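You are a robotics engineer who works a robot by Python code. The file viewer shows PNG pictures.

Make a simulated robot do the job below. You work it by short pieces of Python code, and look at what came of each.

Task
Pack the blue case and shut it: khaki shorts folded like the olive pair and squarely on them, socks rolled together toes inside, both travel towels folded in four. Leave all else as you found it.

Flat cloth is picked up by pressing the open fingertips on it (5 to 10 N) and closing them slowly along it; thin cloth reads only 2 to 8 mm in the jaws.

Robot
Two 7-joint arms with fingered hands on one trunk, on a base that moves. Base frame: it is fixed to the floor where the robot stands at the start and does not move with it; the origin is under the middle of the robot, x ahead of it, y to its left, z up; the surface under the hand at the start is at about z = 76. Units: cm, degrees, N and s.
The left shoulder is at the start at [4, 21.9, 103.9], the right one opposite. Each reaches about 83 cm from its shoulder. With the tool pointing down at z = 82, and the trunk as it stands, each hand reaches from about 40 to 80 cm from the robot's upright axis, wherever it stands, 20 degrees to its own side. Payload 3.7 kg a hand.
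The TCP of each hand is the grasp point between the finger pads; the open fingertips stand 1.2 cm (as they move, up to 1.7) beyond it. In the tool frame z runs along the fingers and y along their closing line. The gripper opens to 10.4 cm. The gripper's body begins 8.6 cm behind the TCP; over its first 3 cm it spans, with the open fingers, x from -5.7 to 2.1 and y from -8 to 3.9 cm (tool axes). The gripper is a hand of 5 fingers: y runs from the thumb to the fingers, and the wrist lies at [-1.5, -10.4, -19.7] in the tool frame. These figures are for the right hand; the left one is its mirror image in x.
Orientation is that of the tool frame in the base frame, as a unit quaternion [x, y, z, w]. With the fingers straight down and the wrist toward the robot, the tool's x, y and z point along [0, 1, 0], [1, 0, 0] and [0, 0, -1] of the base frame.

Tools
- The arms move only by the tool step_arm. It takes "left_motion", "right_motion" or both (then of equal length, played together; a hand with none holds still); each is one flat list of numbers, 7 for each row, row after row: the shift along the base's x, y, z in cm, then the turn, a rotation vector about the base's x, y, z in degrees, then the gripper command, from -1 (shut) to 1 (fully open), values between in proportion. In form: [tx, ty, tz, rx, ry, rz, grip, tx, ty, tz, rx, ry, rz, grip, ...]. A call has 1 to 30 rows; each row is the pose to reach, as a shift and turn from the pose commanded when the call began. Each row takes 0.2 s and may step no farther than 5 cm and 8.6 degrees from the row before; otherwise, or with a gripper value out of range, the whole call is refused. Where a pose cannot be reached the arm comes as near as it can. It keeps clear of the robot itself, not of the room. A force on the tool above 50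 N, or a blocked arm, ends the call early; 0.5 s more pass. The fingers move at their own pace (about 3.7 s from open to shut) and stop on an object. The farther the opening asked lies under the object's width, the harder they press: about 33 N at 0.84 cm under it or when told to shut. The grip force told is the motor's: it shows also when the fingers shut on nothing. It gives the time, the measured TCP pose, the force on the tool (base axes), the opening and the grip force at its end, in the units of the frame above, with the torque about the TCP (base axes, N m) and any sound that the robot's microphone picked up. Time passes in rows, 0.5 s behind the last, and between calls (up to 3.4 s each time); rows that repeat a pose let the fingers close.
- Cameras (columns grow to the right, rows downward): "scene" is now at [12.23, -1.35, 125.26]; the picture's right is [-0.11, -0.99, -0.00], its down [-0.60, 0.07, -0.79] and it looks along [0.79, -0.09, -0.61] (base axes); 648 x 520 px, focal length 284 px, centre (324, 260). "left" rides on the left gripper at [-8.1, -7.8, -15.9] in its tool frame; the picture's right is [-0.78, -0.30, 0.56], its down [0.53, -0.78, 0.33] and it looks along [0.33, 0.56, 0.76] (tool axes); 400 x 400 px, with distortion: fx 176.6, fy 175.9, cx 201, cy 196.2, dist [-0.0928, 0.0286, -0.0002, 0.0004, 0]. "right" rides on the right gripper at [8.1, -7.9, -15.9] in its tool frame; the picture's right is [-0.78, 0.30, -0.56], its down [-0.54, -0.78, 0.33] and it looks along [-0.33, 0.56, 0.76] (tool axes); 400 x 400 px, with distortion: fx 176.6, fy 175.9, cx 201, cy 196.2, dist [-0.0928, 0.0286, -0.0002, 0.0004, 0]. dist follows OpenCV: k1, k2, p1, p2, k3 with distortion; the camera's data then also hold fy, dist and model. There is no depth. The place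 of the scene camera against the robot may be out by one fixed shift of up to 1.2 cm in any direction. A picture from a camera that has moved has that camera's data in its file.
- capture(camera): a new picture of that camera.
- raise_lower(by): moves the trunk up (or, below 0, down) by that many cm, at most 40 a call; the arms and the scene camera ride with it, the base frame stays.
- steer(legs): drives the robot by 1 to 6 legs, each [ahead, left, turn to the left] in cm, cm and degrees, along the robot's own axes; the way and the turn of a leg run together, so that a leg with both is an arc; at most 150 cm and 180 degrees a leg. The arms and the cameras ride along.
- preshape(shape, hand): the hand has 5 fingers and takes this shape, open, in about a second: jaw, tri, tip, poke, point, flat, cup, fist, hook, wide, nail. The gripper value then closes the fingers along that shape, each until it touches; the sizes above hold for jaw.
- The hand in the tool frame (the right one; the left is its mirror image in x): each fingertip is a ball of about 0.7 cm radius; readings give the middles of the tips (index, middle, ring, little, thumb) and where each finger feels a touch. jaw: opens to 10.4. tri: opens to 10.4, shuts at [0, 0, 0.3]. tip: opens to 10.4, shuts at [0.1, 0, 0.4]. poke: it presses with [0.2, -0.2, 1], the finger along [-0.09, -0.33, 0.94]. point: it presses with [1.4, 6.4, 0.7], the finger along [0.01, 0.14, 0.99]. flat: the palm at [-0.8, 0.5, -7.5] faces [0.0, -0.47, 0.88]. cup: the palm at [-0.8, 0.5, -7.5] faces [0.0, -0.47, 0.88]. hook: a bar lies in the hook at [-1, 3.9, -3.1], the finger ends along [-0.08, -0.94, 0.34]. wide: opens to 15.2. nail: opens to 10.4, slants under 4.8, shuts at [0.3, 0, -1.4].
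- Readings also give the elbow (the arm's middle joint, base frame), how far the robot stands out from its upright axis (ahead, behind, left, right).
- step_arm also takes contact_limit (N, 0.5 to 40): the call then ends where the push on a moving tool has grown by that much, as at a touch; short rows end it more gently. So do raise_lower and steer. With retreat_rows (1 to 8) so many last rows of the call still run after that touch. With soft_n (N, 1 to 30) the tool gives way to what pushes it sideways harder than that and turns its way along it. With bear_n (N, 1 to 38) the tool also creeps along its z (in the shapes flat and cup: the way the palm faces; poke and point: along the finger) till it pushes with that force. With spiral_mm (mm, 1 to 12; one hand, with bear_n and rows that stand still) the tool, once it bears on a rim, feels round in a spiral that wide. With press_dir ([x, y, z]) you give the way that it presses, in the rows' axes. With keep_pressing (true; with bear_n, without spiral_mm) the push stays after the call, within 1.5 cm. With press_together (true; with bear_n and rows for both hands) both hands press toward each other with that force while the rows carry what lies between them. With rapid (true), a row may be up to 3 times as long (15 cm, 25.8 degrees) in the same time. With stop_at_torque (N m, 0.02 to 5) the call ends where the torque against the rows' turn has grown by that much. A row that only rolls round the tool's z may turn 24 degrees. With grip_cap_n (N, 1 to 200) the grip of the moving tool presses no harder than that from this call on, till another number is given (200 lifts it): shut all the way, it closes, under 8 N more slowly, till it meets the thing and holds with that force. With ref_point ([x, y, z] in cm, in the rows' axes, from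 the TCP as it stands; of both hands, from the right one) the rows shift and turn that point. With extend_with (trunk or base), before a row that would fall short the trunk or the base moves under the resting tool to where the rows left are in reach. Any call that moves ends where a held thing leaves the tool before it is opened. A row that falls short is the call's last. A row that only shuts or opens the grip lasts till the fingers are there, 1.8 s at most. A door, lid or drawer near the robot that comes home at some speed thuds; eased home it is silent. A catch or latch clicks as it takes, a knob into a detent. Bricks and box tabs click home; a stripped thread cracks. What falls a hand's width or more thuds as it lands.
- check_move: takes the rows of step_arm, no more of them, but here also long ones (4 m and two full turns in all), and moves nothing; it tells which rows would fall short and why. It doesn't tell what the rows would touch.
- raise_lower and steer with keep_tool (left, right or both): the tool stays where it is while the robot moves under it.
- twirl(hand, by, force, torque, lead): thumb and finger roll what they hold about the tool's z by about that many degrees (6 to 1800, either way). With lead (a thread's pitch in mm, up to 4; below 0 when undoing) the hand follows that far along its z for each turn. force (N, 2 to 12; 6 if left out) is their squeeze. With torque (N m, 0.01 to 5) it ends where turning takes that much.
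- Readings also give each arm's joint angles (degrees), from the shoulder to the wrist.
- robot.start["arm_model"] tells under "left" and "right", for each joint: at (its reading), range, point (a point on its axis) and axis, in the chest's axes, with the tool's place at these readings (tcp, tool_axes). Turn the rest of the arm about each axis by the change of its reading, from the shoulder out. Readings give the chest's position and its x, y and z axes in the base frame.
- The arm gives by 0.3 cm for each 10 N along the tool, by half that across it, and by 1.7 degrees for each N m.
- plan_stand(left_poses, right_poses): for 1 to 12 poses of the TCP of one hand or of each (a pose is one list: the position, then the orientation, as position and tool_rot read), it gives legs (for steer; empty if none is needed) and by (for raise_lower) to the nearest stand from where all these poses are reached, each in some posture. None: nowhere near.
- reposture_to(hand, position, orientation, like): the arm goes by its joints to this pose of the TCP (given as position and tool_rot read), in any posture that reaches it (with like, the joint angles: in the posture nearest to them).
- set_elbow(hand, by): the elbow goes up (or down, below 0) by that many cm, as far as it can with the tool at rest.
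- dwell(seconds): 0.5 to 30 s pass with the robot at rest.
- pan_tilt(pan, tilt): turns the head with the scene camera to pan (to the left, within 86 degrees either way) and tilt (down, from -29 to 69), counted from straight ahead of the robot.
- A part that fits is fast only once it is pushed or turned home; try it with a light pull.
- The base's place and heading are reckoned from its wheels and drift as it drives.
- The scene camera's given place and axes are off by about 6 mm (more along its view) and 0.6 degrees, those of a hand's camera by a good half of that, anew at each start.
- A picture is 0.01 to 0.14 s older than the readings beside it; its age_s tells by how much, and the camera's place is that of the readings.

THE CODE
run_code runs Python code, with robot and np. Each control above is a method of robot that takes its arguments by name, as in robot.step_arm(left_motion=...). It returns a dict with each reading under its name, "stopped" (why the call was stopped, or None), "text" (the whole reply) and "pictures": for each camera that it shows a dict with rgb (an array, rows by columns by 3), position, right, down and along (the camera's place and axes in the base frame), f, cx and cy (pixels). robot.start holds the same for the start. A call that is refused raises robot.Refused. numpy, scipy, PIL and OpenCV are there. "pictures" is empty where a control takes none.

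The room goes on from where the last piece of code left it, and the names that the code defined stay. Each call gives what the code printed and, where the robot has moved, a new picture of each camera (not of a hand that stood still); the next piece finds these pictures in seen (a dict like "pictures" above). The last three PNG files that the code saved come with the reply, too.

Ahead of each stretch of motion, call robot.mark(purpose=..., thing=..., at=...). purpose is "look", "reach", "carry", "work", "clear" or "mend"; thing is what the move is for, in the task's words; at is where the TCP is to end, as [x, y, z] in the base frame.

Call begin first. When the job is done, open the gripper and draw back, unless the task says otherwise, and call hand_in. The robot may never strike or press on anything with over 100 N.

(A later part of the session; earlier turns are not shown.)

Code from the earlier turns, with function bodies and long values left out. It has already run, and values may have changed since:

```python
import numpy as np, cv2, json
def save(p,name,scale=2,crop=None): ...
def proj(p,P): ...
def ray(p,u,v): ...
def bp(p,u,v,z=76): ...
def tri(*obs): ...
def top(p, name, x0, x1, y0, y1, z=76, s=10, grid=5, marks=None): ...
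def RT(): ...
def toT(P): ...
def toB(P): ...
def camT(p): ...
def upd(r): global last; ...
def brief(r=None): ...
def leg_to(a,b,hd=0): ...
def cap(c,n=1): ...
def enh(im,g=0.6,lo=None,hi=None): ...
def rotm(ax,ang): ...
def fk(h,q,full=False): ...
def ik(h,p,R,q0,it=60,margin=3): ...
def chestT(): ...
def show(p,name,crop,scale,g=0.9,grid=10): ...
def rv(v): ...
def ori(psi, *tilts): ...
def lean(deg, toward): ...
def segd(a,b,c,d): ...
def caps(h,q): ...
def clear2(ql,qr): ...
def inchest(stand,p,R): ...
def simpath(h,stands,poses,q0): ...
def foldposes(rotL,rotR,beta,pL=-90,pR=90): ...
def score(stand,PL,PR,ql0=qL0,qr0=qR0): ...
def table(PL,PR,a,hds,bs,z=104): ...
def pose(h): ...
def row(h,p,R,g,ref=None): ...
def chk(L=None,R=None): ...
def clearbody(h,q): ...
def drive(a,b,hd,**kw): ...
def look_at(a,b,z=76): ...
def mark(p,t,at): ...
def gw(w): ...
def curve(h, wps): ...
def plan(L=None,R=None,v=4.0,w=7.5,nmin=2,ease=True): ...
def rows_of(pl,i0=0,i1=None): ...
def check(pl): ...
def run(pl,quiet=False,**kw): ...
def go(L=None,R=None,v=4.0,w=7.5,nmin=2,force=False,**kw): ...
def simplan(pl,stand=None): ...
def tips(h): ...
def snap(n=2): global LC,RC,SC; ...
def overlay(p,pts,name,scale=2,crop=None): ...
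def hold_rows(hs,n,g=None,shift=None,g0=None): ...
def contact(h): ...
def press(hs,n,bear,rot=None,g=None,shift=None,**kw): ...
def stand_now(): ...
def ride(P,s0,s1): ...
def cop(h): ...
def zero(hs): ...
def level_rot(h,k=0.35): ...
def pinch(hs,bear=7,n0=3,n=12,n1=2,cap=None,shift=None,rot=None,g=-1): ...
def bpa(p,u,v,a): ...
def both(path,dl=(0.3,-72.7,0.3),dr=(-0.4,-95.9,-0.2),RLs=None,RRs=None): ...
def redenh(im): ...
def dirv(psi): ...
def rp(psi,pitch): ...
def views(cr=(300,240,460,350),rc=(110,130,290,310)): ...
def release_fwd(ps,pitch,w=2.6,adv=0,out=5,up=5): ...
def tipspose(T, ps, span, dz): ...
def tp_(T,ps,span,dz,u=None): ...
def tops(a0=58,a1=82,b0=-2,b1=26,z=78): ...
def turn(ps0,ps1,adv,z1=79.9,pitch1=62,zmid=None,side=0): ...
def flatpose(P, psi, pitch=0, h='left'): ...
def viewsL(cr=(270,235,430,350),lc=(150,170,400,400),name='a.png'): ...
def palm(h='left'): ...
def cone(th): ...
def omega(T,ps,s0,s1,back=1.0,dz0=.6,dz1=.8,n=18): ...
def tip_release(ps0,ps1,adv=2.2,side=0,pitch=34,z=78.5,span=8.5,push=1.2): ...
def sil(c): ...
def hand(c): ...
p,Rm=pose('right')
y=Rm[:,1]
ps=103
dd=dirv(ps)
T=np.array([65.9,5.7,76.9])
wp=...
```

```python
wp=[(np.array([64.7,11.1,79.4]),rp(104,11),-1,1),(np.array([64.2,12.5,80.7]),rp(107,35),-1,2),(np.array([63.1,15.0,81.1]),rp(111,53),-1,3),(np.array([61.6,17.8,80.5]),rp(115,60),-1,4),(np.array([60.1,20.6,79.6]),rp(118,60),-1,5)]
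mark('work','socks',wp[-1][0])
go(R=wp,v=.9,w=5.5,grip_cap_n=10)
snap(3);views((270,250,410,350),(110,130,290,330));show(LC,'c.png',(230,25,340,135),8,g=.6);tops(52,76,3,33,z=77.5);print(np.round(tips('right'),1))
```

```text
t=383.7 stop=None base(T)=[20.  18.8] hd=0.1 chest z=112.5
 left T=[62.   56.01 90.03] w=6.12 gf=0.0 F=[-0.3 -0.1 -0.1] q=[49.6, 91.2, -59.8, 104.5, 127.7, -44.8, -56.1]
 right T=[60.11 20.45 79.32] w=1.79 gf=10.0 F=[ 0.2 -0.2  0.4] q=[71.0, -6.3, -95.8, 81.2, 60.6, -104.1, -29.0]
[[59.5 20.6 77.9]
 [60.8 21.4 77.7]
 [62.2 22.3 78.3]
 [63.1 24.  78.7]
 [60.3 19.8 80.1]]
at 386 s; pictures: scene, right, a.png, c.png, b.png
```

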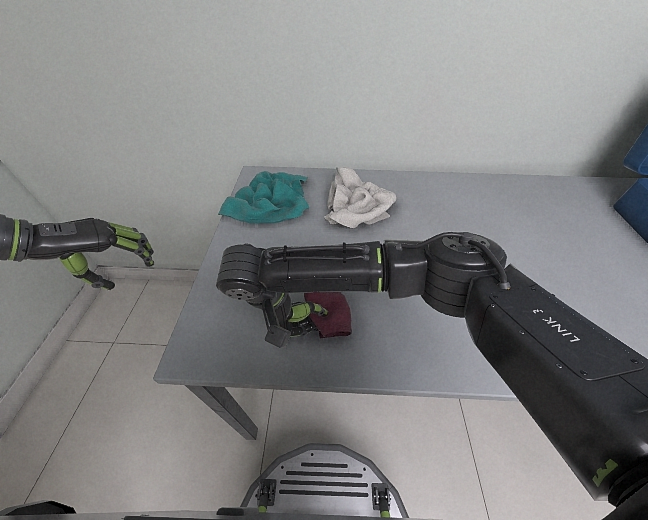

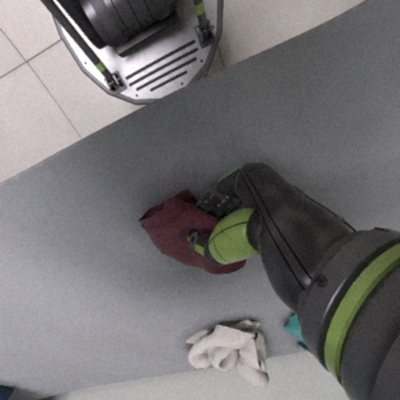

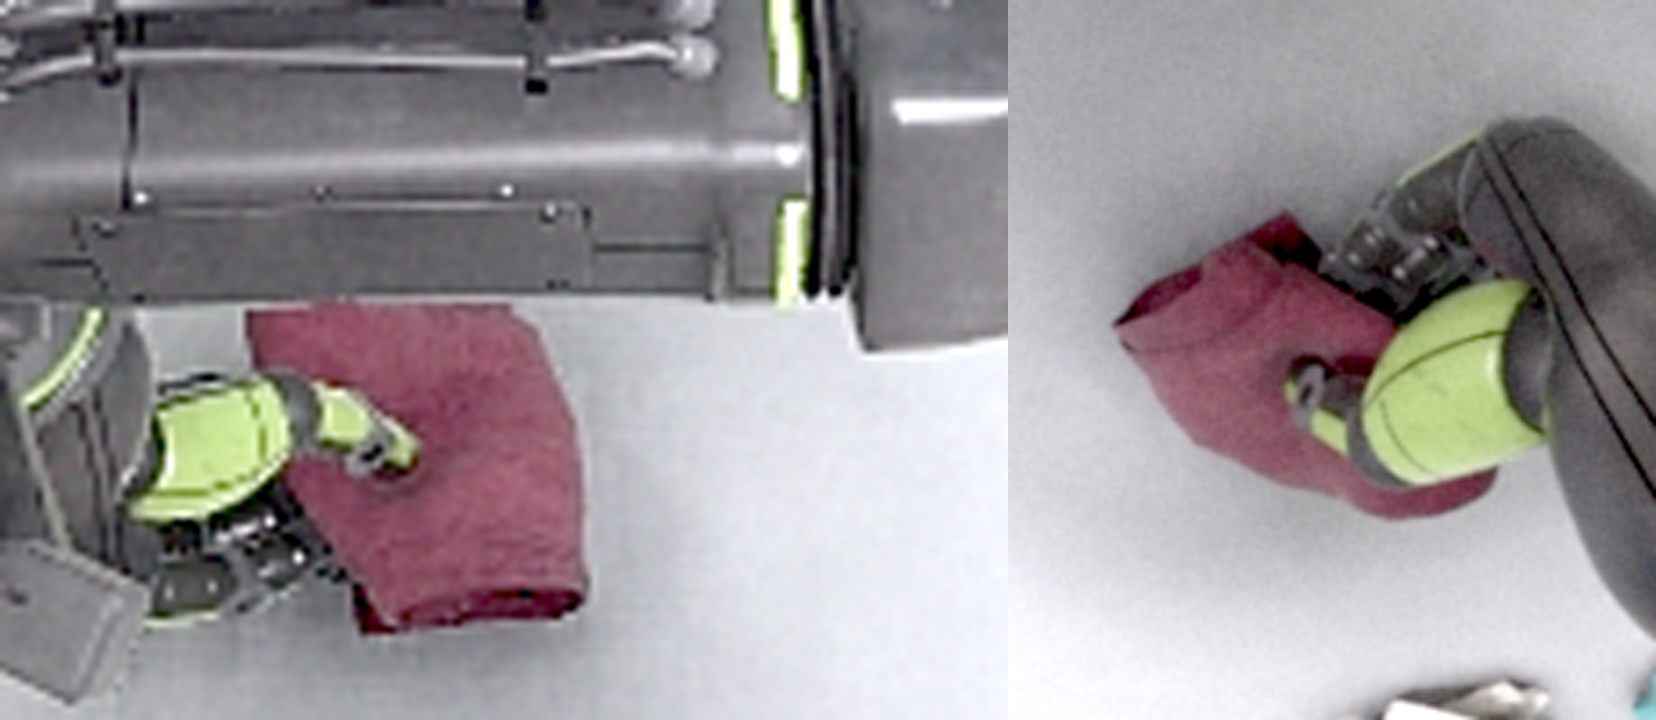

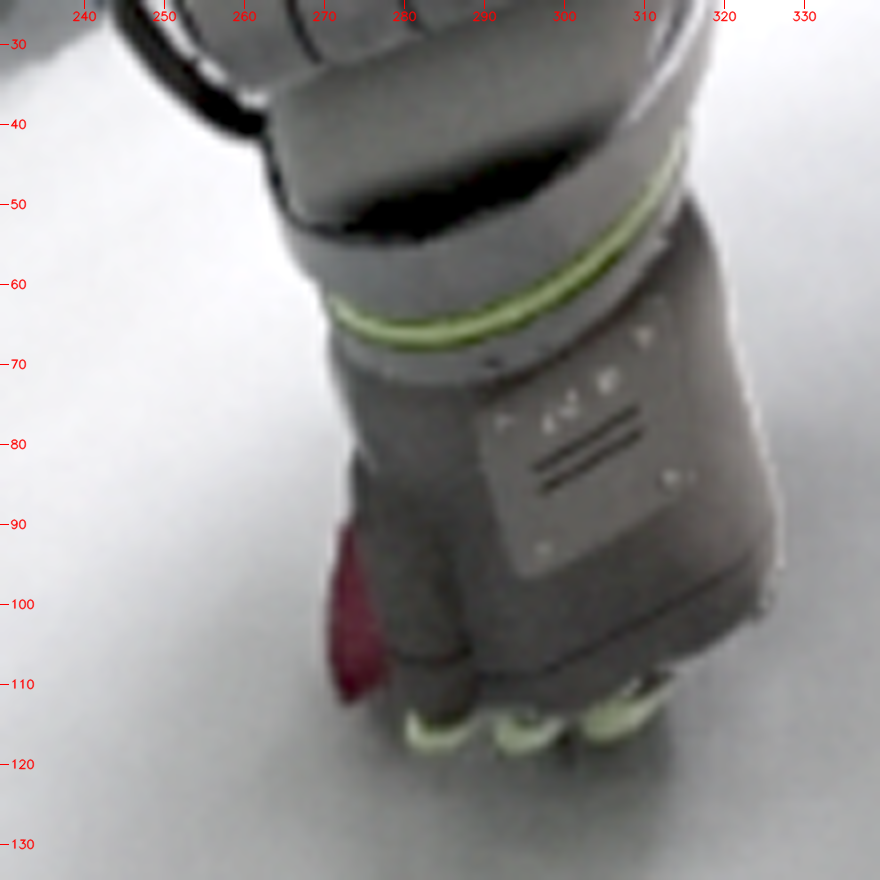

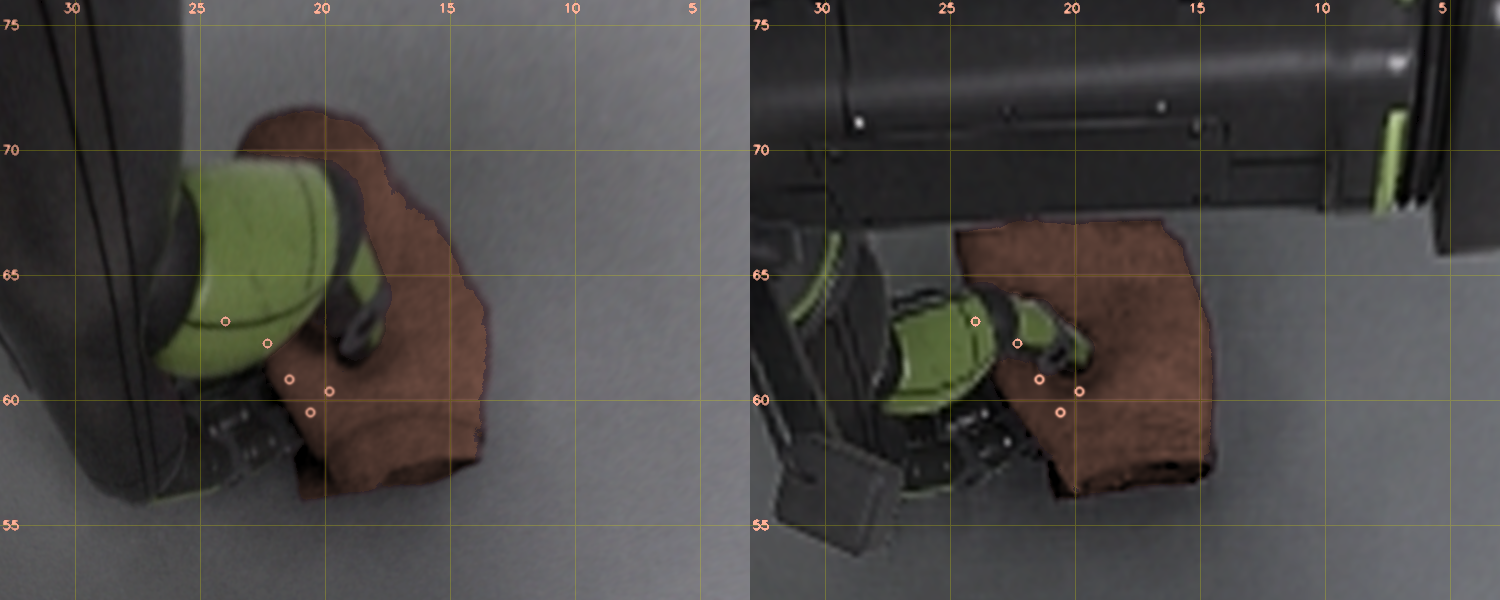

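```python
p,Rm=pose('right');y=Rm[:,1];z=Rm[:,2];dd=dirv(118)
wp=[(p+[0,0,.15],Rm,gw(1.8),.5),(p-y*.8+[0,0,.15],Rm,gw(3.4),1.6),(p-y*1.2+dd*1.7+[0,0,.25],rp(118,57),gw(4.3),2.5),(p-y*1.2+dd*3.7+[0,0,1.3],rp(118,50),gw(5.2),3.3),(p+dd*2.5+[0,0,6.0],rp(116,28),gw(7.2),4.4),(np.array([61.6,19.0,84.8]),rp(112,0),gw(9.2),5.6)]
mark('reach','socks',wp[-1][0])
go(R=wp,v=1.6,w=6.5,nmin=16)
snap(3);views((270,250,410,350),(110,130,290,330));show(LC,'c.png',(240,45,350,155),8,g=.6);tops(52,76,3,33,z=77.5);print(np.round(tips('right'),1))
```

```text
t=390.8 stop=None base(T)=[20.  18.8] hd=0.1 chest z=112.4
 left T=[61.99 56.04 90.02] w=6.12 gf=0.1 F=[-0.1 -0.1 -0.3] q=[49.5, 91.3, -59.8, 104.3, 128.0, -44.9, -56.4]
 right T=[61.53 19.05 84.84] w=9.31 gf=0.1 F=[-0.3  0.  -0.3] q=[59.7, 23.1, -62.0, 92.7, 90.6, -81.1, -51.2]
[[59.  23.7 84.5]
 [60.6 24.3 84.4]
 [62.1 25.1 84.8]
 [63.5 25.5 86.4]
 [63.5 14.  84.6]]
at 391 s; pictures: scene, right, a.png, c.png, b.png
```

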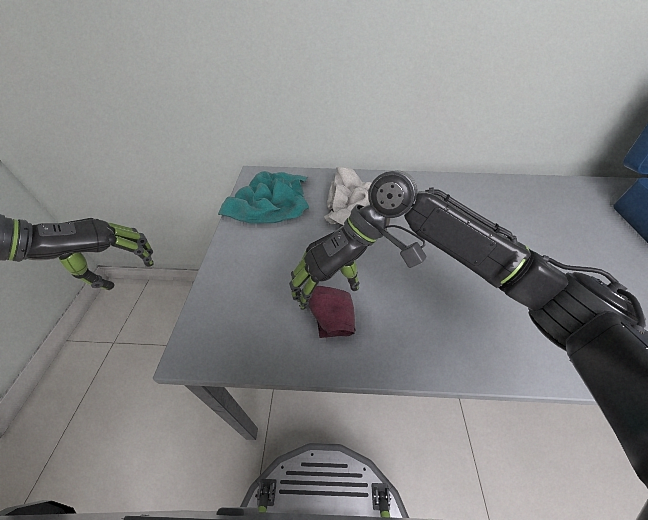

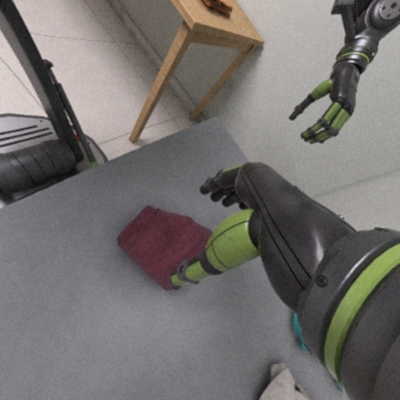

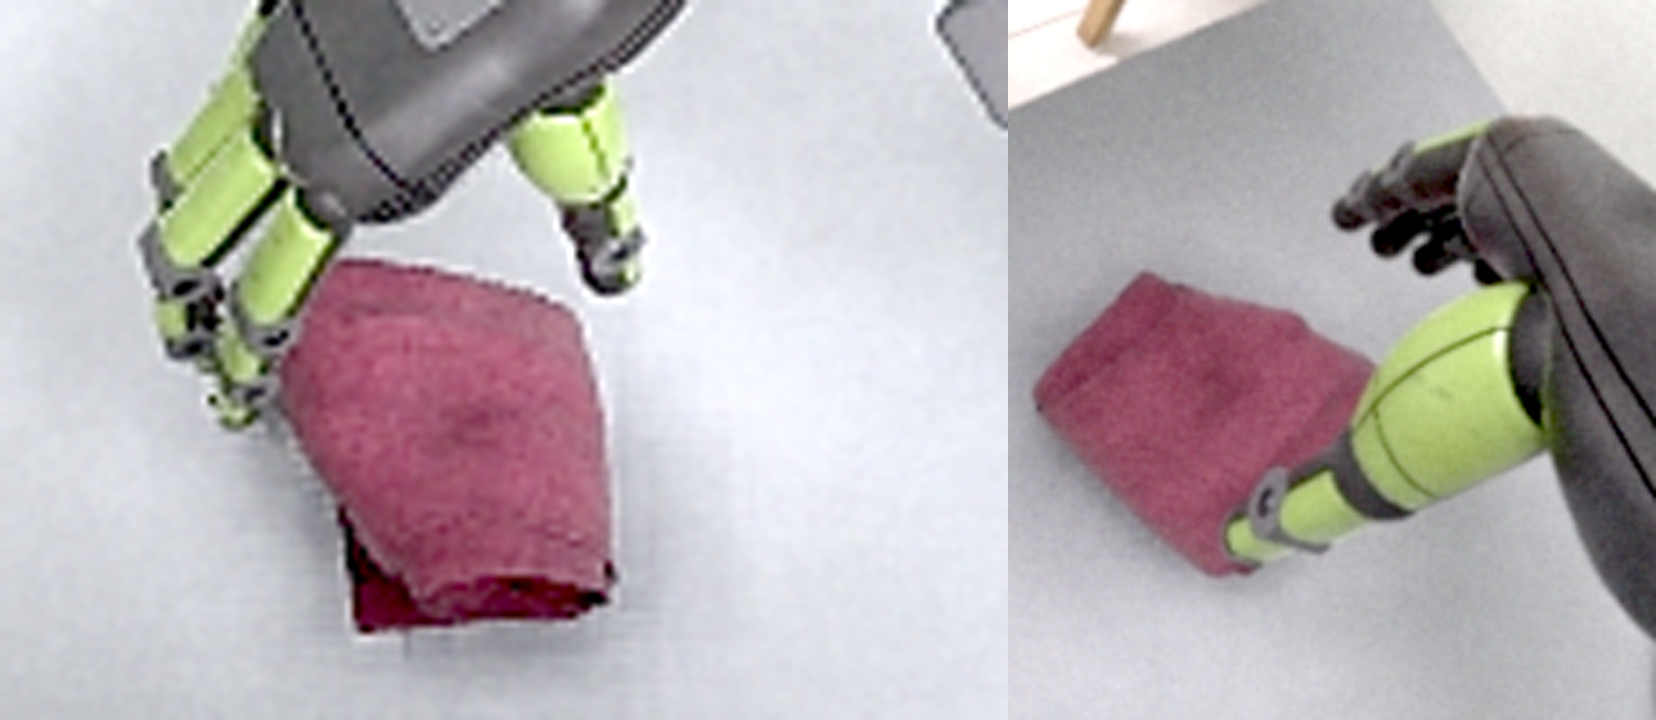

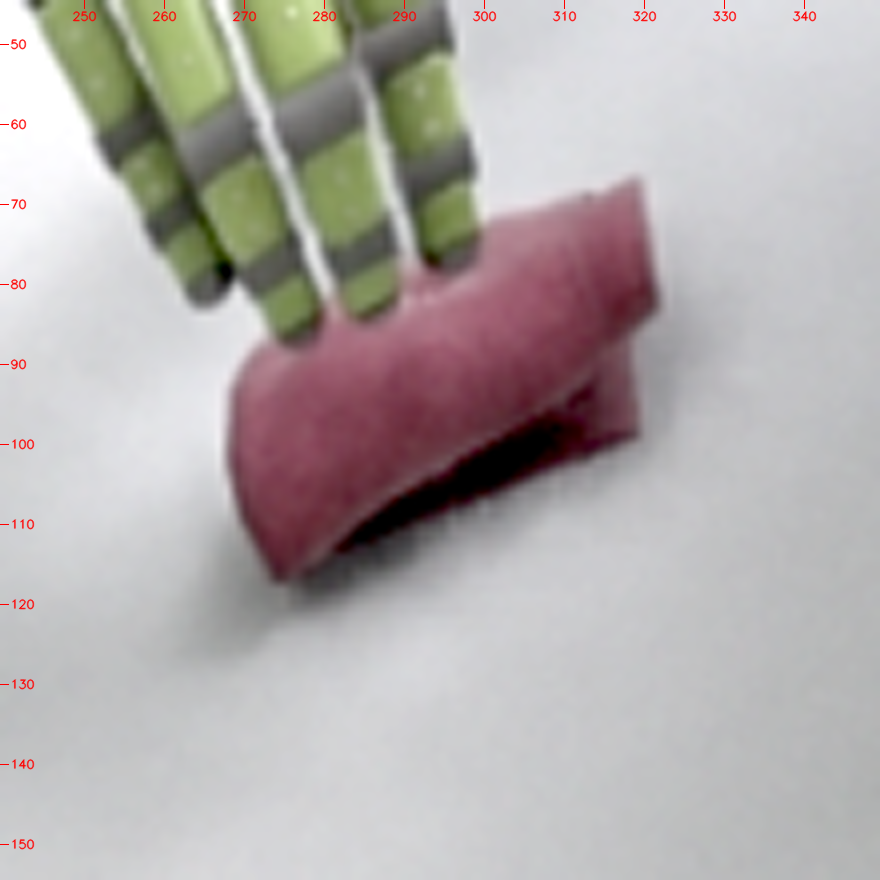

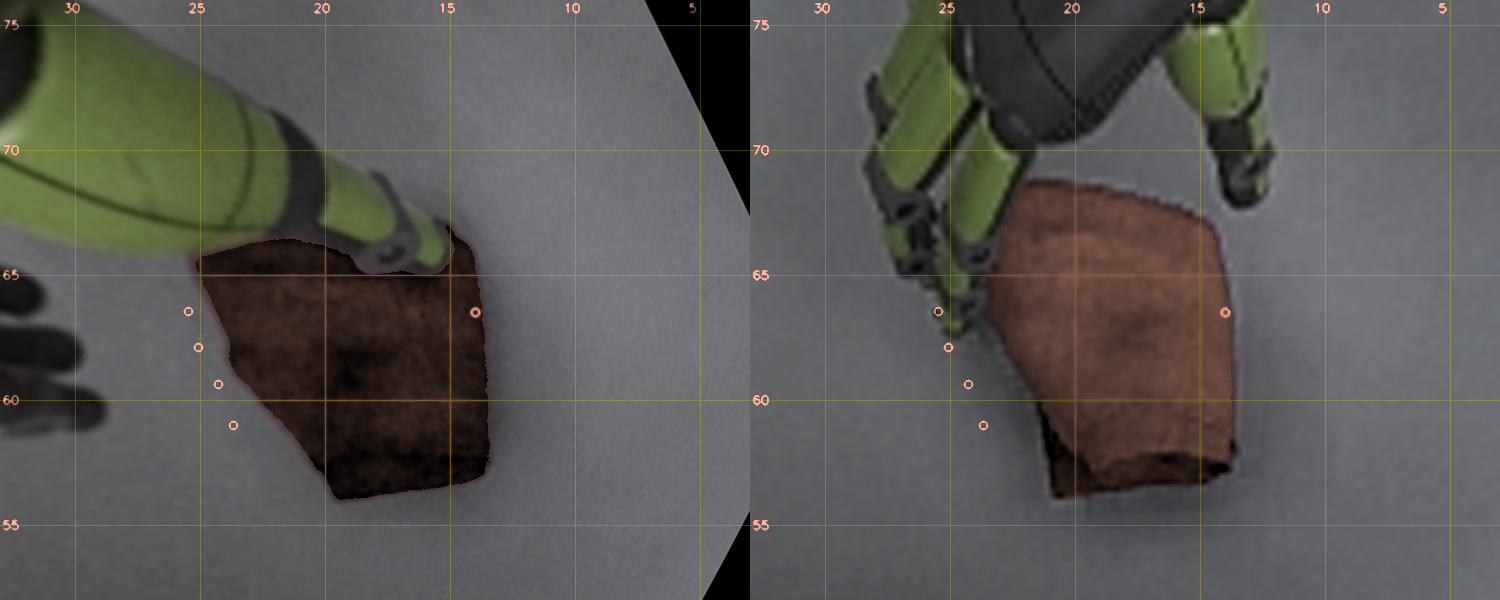

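```python
ps=105;dd=dirv(ps)
c=np.array([61.2,17.8,0])
def cg(w,z,u,off=0): return (c+dd*off+[0,0,z],rp(ps,0),gw(w),u)
wp=[cg(9.9,80.5,1),cg(9.7,77.25,2),cg(8.2,77.05,2.7),cg(6.2,77.1,3.6),cg(4.2,77.2,4.5)]
mark('reach','socks',wp[-1][0])
go(R=wp,v=1.6,w=5,nmin=19,grip_cap_n=5)
print(np.round(tips('right'),1),[(k,v) for k,v in last.items() if 'touch' in k or 'feel' in k])
snap(3);views((270,250,410,350),(110,130,290,330));show(LC,'c.png',(240,45,350,155),8,g=.6)
```

```text
t=395.5 stop=None base(T)=[20.  18.8] hd=0.1 chest z=112.5
 left T=[62.   56.   90.03] w=6.12 gf=0.0 F=[-0.2 -0.1  0. ] q=[49.5, 91.3, -59.8, 104.3, 127.9, -44.9, -56.4]
 right T=[61.2  17.81 77.17] w=8.51 gf=5.1 F=[-0.   0.1 -0.2] q=[51.9, 26.0, -64.9, 91.5, 85.0, -72.0, -52.4]
[[59.4 22.1 76.7]
 [61.  22.8 76.8]
 [62.6 22.9 77.2]
 [64.1 23.4 78.5]
 [62.3 13.8 76.7]] []
at 396 s; pictures: scene, right, a.png, c.png
```

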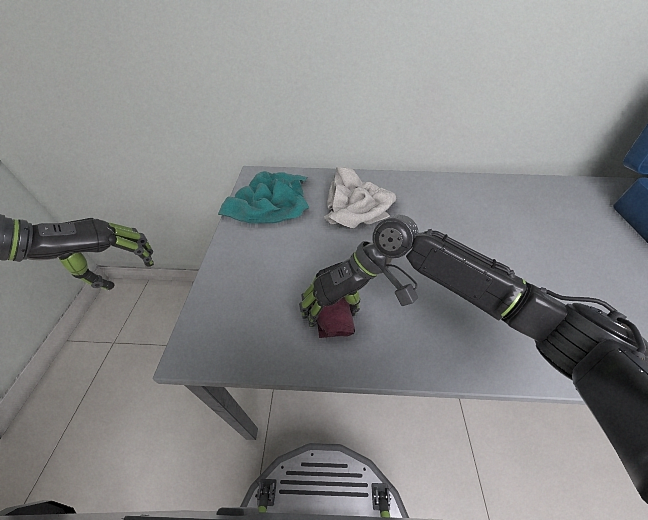

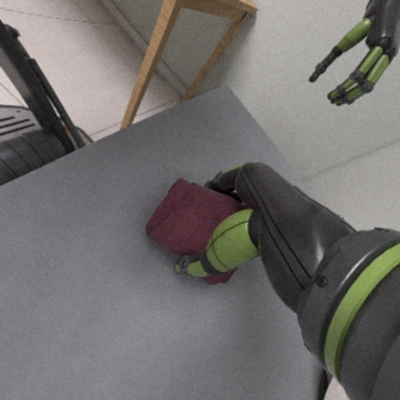

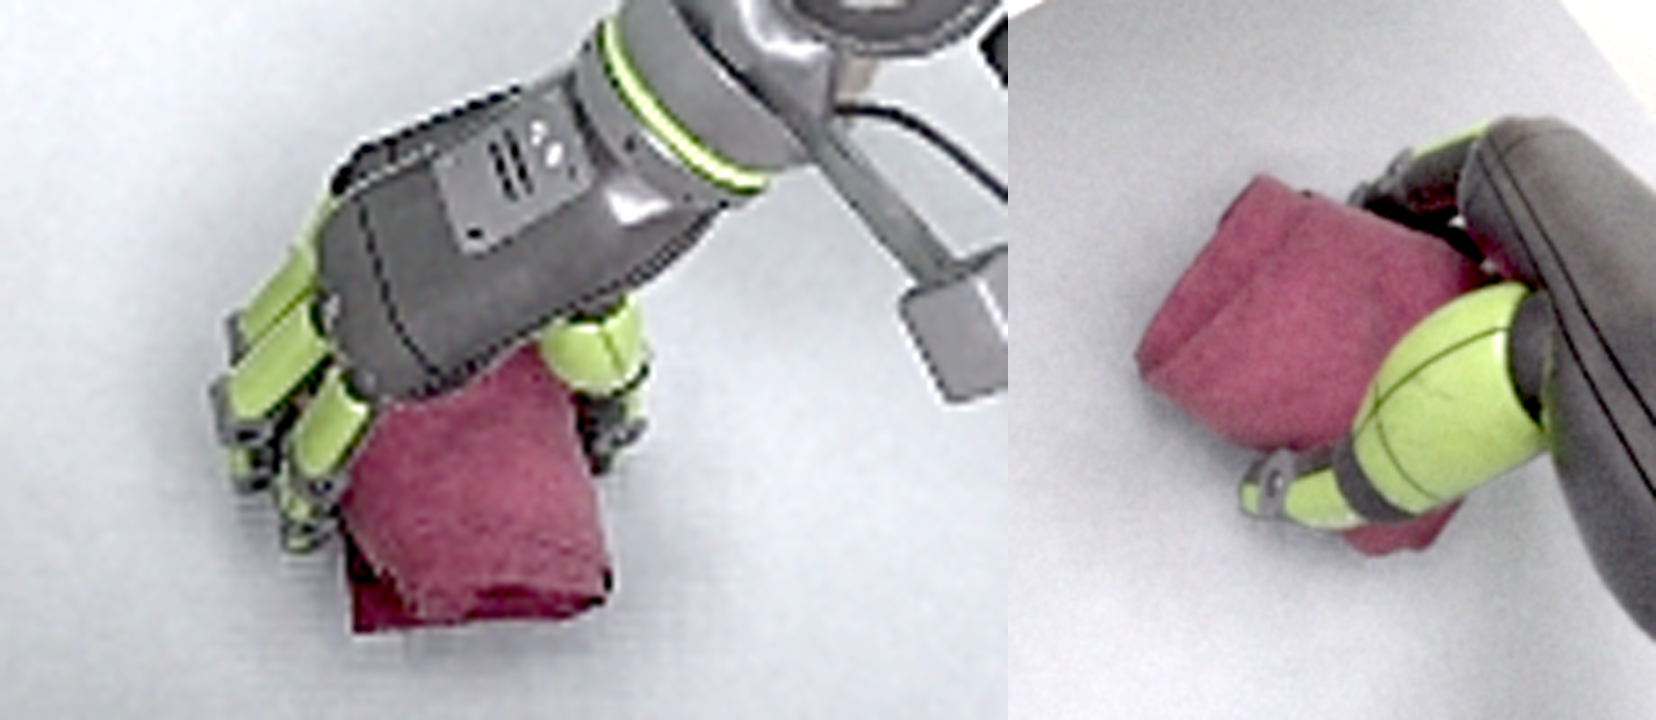

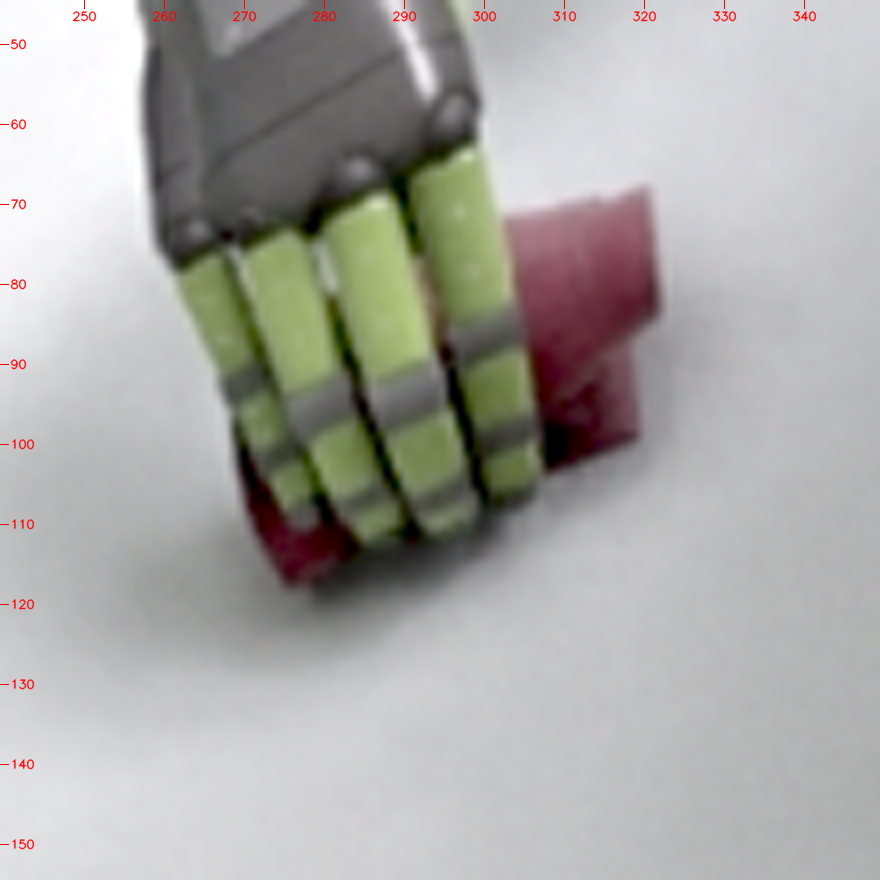

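```python
p,Rm=pose('right')
go(R=[(p-[0,0,.1],Rm,gw(5.8),1),(p,Rm,gw(4.0),2),(p,Rm,gw(4.0),2.6)],nmin=9,grip_cap_n=10)
print(np.round(tips('right'),1));print(last['text'][-900:])
snap(3);views((270,250,410,350),(110,130,290,330));show(LC,'c.png',(240,45,350,155),8,g=.6)
```

```text
t=398.1 stop=None base(T)=[20.  18.8] hd=0.1 chest z=112.5
 left T=[62.01 55.99 90.03] w=6.12 gf=0.0 F=[-0.1  0.1  0. ] q=[49.5, 91.2, -59.8, 104.3, 127.9, -44.9, -56.4]
 right T=[61.26 17.78 77.2 ] w=4.1 gf=0.1 F=[-0.   0.1  0. ] q=[51.9, 26.0, -64.8, 91.4, 85.1, -72.1, -52.5]
[[60.  20.2 76.8]
 [61.6 20.8 76.8]
 [63.2 21.1 77.2]
 [64.6 21.7 78.4]
 [62.  15.  76.9]]
_joint angles: [49.5, 91.2, -59.8, 104.3, 127.9, -44.9, -56.4]
left_elbow: [45.81, 61.68, 112.6]
right_position: [63.78, -1.13, 77.2]
right_tool_rot: [0.017, 1.0, 0.0, -0.001]
right_force: [0.0, 0.1, 0.0]
right_mean force: [0.0, 0.22, 0.16]
right_torque: [0.01, 0.0, 0.01]
right_width: 4.1
right_gripper_force: 0.1
right_shape: jaw
right_fingertips: [[0.61, 2.71, 0.43], [-1.1, 2.78, 0.42], [-2.7, 2.66, -0.04], [-4.28, 2.93, -1.17], [0.03, -2.83, 0.27]]
right_joint angles: [51.9, 26.0, -64.8, 91.4, 85.1, -72.1, -52.5]
right_elbow: [40.99, -28.71, 95.1]
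right joints allow a turn about the tool's z of: [130.0, -140.0]
trunk travel left (down, up): [-36.2, 10.9]
robot x, y, heading: [24.64, 12.02, -17.1]
stands out: [51.0, 37.0, 60.0, 42.0]
chest position: [24.9, 12.2, 112.45]
chest axes: [[0.9554, -0.2953, -0.0013], [0.2953, 0.9554, -0.0016], [0.0017, 0.0012, 1.0]]
head pan, tilt: [1.5, 49.9]
at 399 s; pictures: scene, right, a.png, c.png
```

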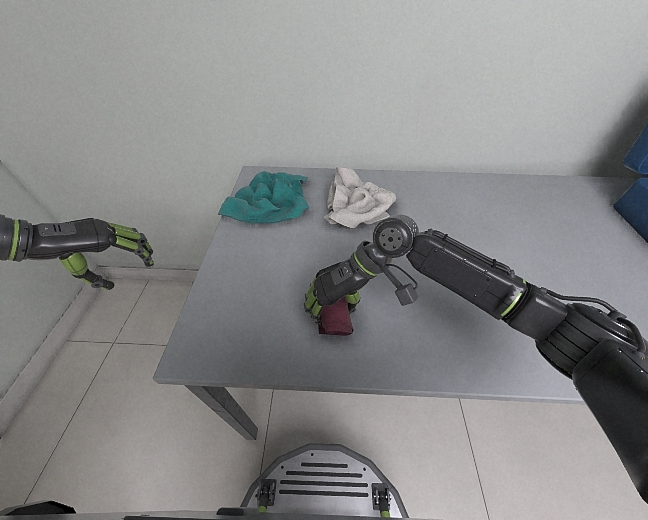

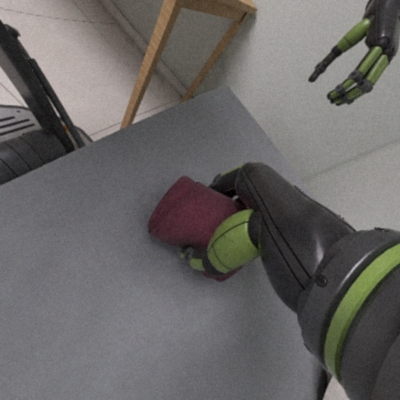

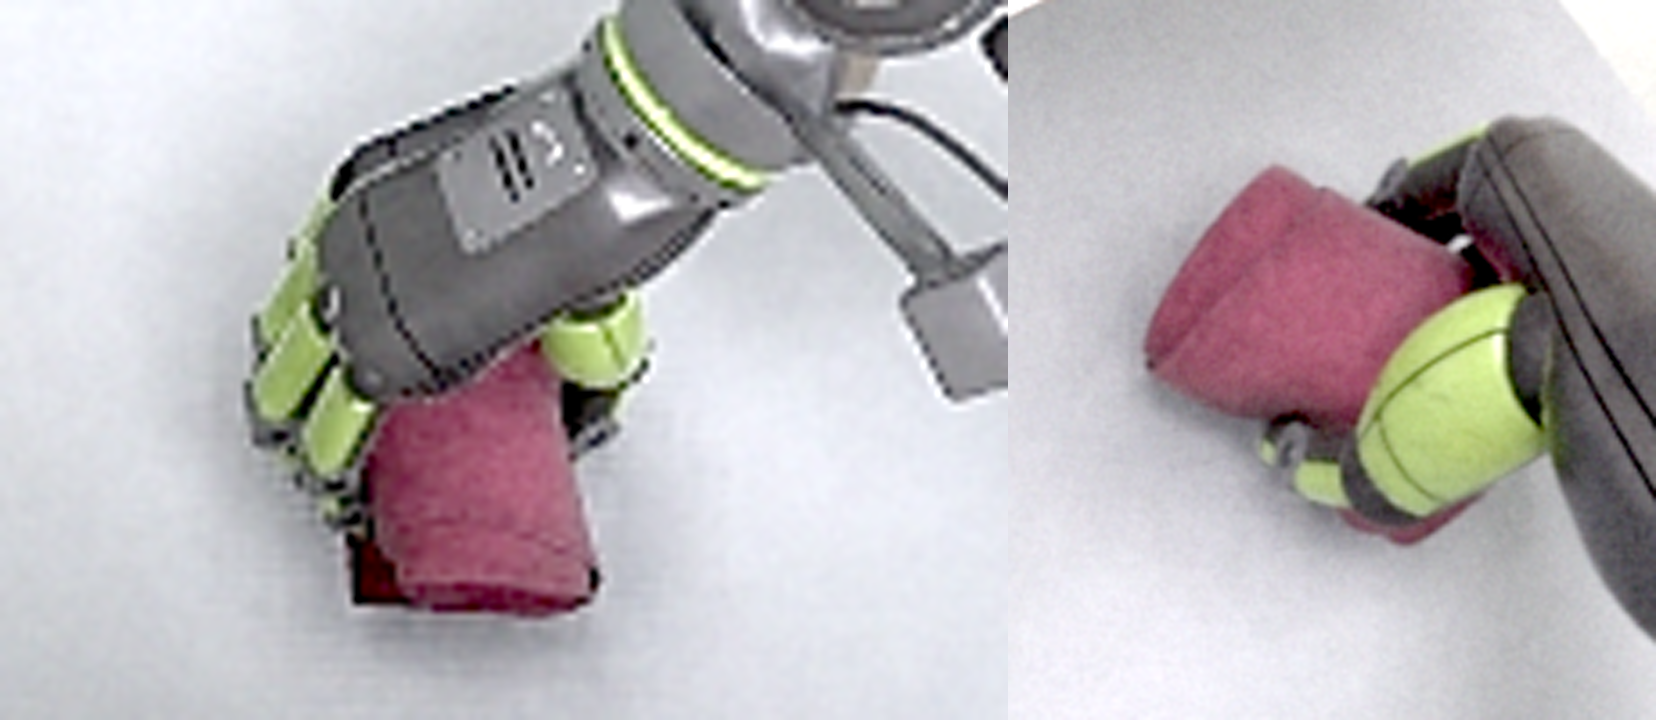

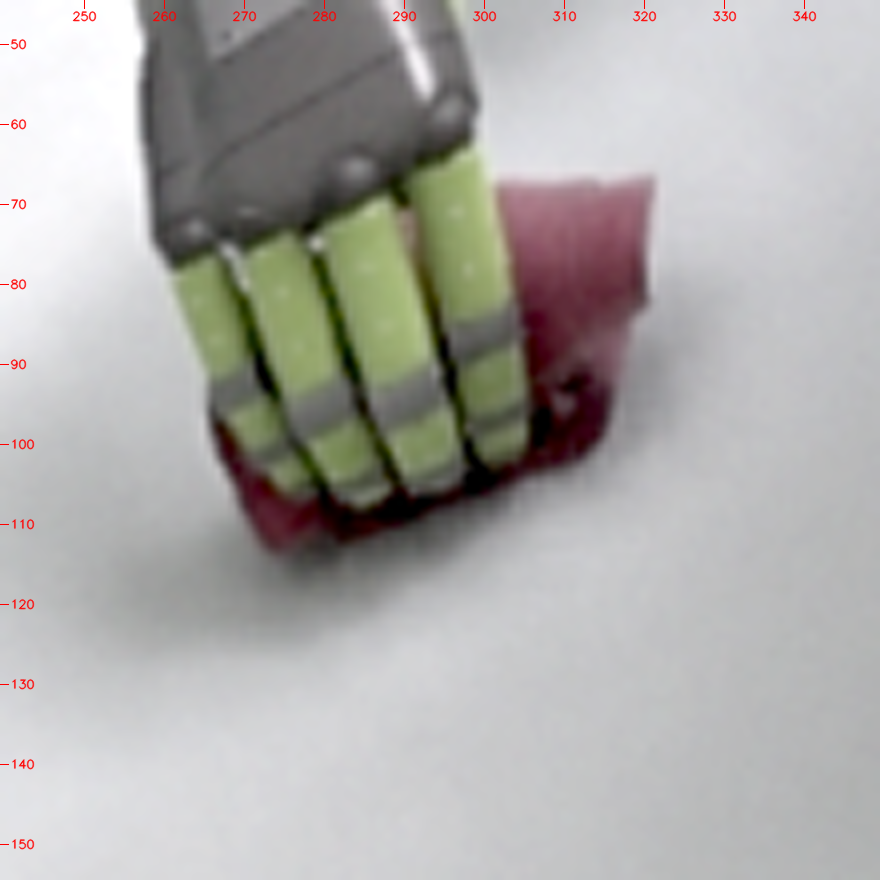

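```python
p,Rm=pose('right')
go(R=[(p-[0,0,.25],Rm,gw(3.6),1),(p-[0,0,.25],Rm,gw(2.5),2),(p-[0,0,.2],Rm,gw(2.5),2.5)],nmin=6,grip_cap_n=10)
mark('carry','socks',[74,-112,78.5])
go(R=[(p+[0,0,2],Rm,None,1),(p+[0,-.5,9],rp(100,0),None,2.6)],v=1.3)
print(np.round(tips('right'),1))
snap(3);views((270,220,410,340),(110,130,290,330));show(LC,'c.png',(225,10,355,140),7,g=.6)
```

```text
t=400.5 stop=None base(T)=[20.  18.8] hd=0.1 chest z=112.5
 left T=[61.99 56.01 90.03] w=6.12 gf=0.0 F=[-0.2 -0.4  0. ] q=[49.5, 91.2, -59.8, 104.3, 127.9, -44.9, -56.4]
 right T=[61.21 17.79 77.04] w=2.13 gf=1.4 F=[-0.2  0.4  1.3] q=[51.7, 26.0, -64.9, 91.3, 85.0, -71.9, -52.7]
t=403.2 stop=None base(T)=[20.  18.8] hd=0.1 chest z=112.5
 left T=[62.   56.   90.03] w=6.12 gf=0.1 F=[-0.3  0.  -0.1] q=[49.5, 91.3, -59.8, 104.3, 128.0, -44.9, -56.4]
 right T=[61.29 17.26 86.12] w=1.98 gf=1.0 F=[ 0.   0.  -0.5] q=[58.4, 28.6, -60.0, 100.3, 87.6, -77.4, -38.5]
[[60.3 18.8 85.8]
 [62.1 19.2 85.8]
 [63.9 18.9 86.2]
 [65.3 19.4 87.4]
 [61.5 15.4 85.7]]
at 404 s; pictures: scene, right, a.png, c.png
```

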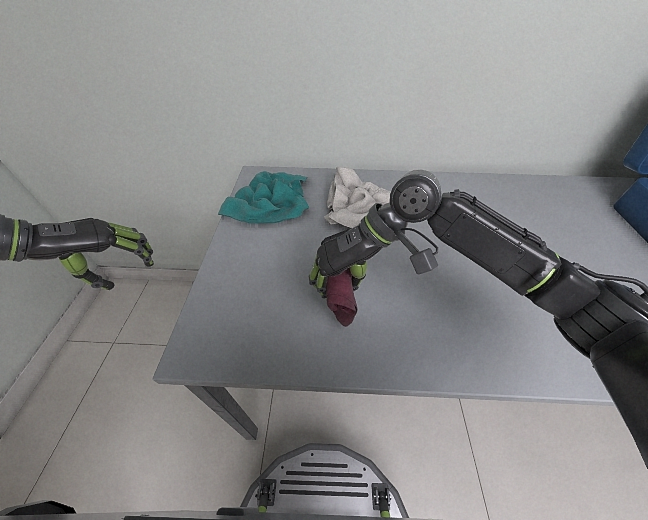

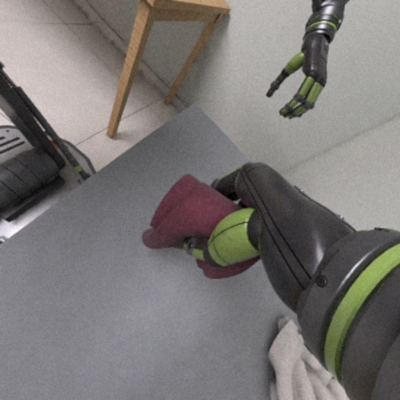

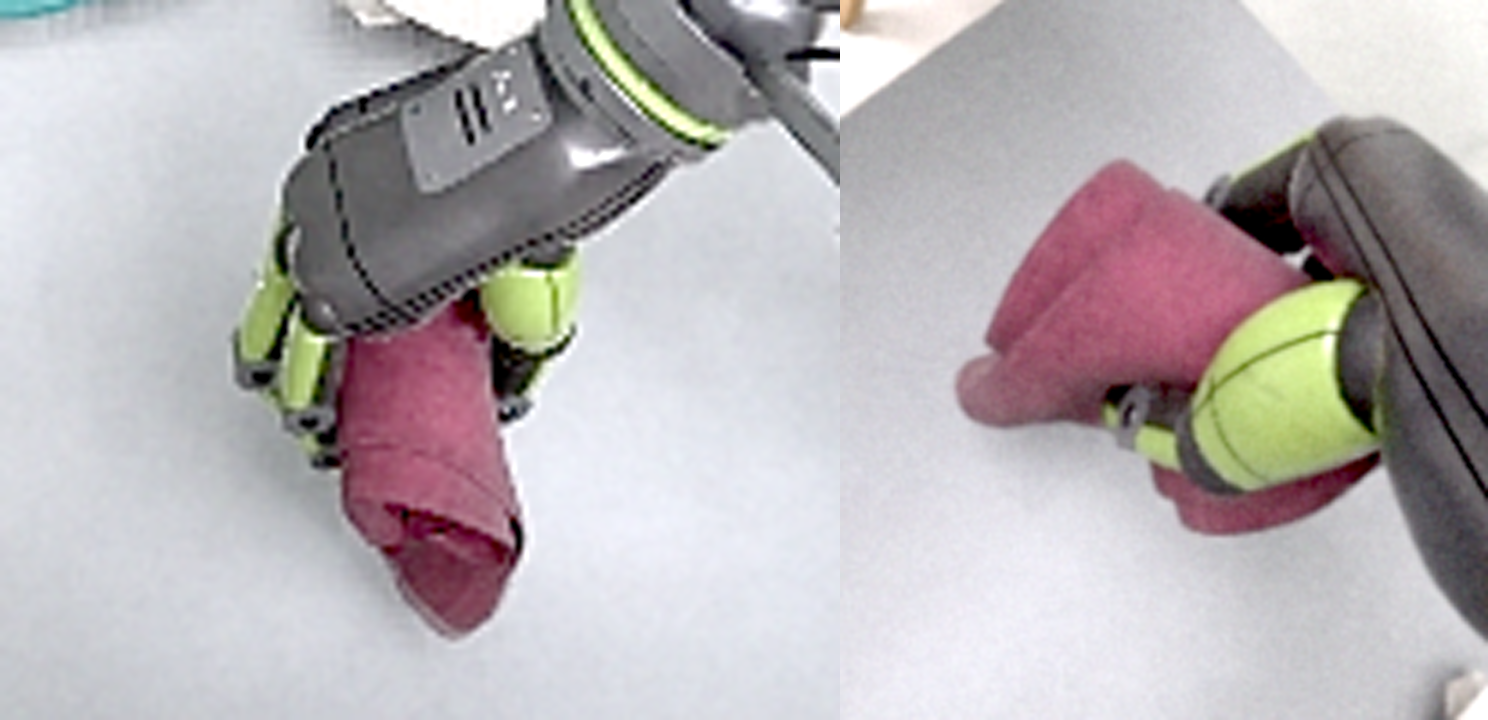

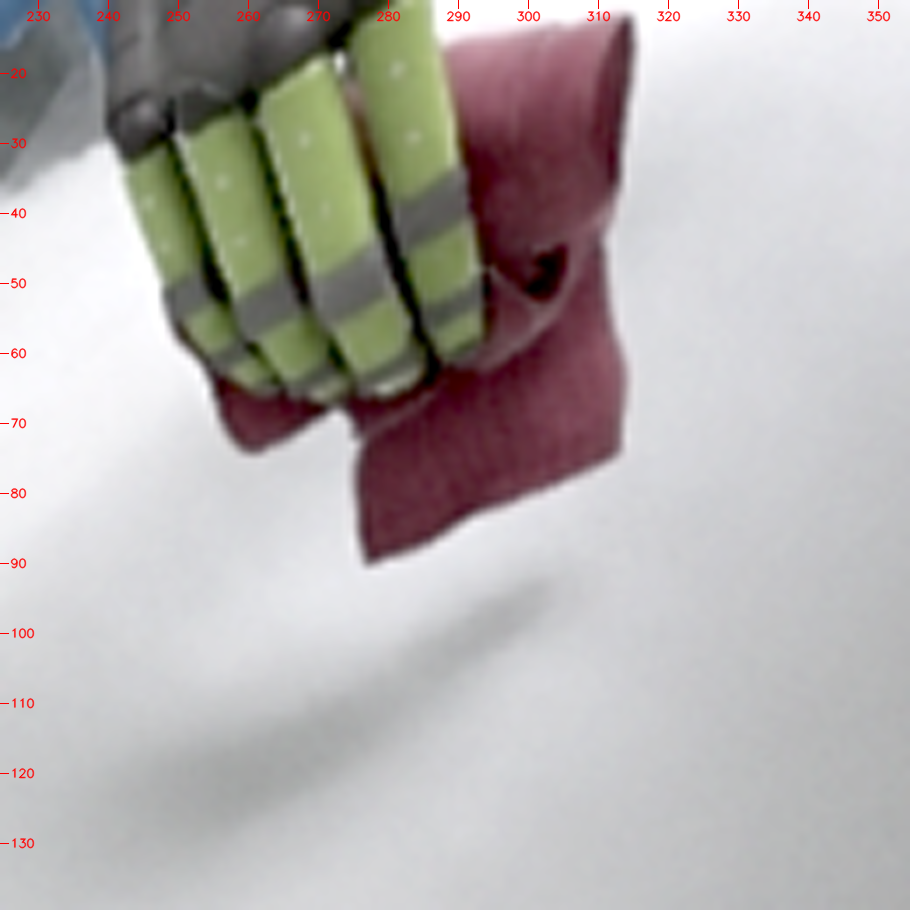

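```python
Rw=[(np.array([62.5,11,92.]),rp(72,2),None,1),(np.array([68.5,-2.7,95.]),rp(0,8),None,3)]
pl=plan(R=Rw+[(np.array([69.5,-2.7,84.]),rp(0,10),None,4),(np.array([65.8,-2.7,78.3]),rp(0,12),None,5)],v=3);print(check(pl))
mark('carry','socks',[76,-111.5,78.4])
go(R=Rw,v=3,w=7)
drive(30,-90,0)
look_at(80,-106)
snap(3)
show(SC,'a.png',(200,130,480,340),5,g=.7)
top(SC,'b.png',60,110,-128,-62,z=77,s=16,marks=tips('right'))
show(RC,'c.png',(0,0,400,400),2.3,g=.7,grid=0)
```

```text
(21, 'every row is in reach')
t=407.7 stop=None base(T)=[20.  18.8] hd=0.1 chest z=112.4
 left T=[62.   55.97 90.04] w=6.12 gf=0.0 F=[-0.2 -0.3  0.1] q=[49.5, 91.3, -59.8, 104.2, 128.1, -45.0, -56.6]
 right T=[68.54 -2.69 95.06] w=1.98 gf=0.2 F=[ 0.1  0.  -0.4] q=[66.8, 49.2, -53.2, 113.3, 58.3, -96.0, 51.7]
t=418.8 stop=None base(T)=[ 28.7 -88.6] hd=-1.9 chest z=112.4
 left T=[ 71.75 -52.56  89.95] w=6.12 gf=0.2 F=[-0.5  0.   0.2] q=[49.5, 91.3, -59.9, 104.1, 128.1, -45.0, -56.7]
 right T=[  76.44 -111.42   95.09] w=1.98 gf=0.9 F=[ 0.1  0.1 -0.4] q=[66.8, 49.3, -53.2, 113.5, 58.3, -95.9, 51.6]
at 420 s; pictures: scene, right, left, a.png, b.png, c.png
```

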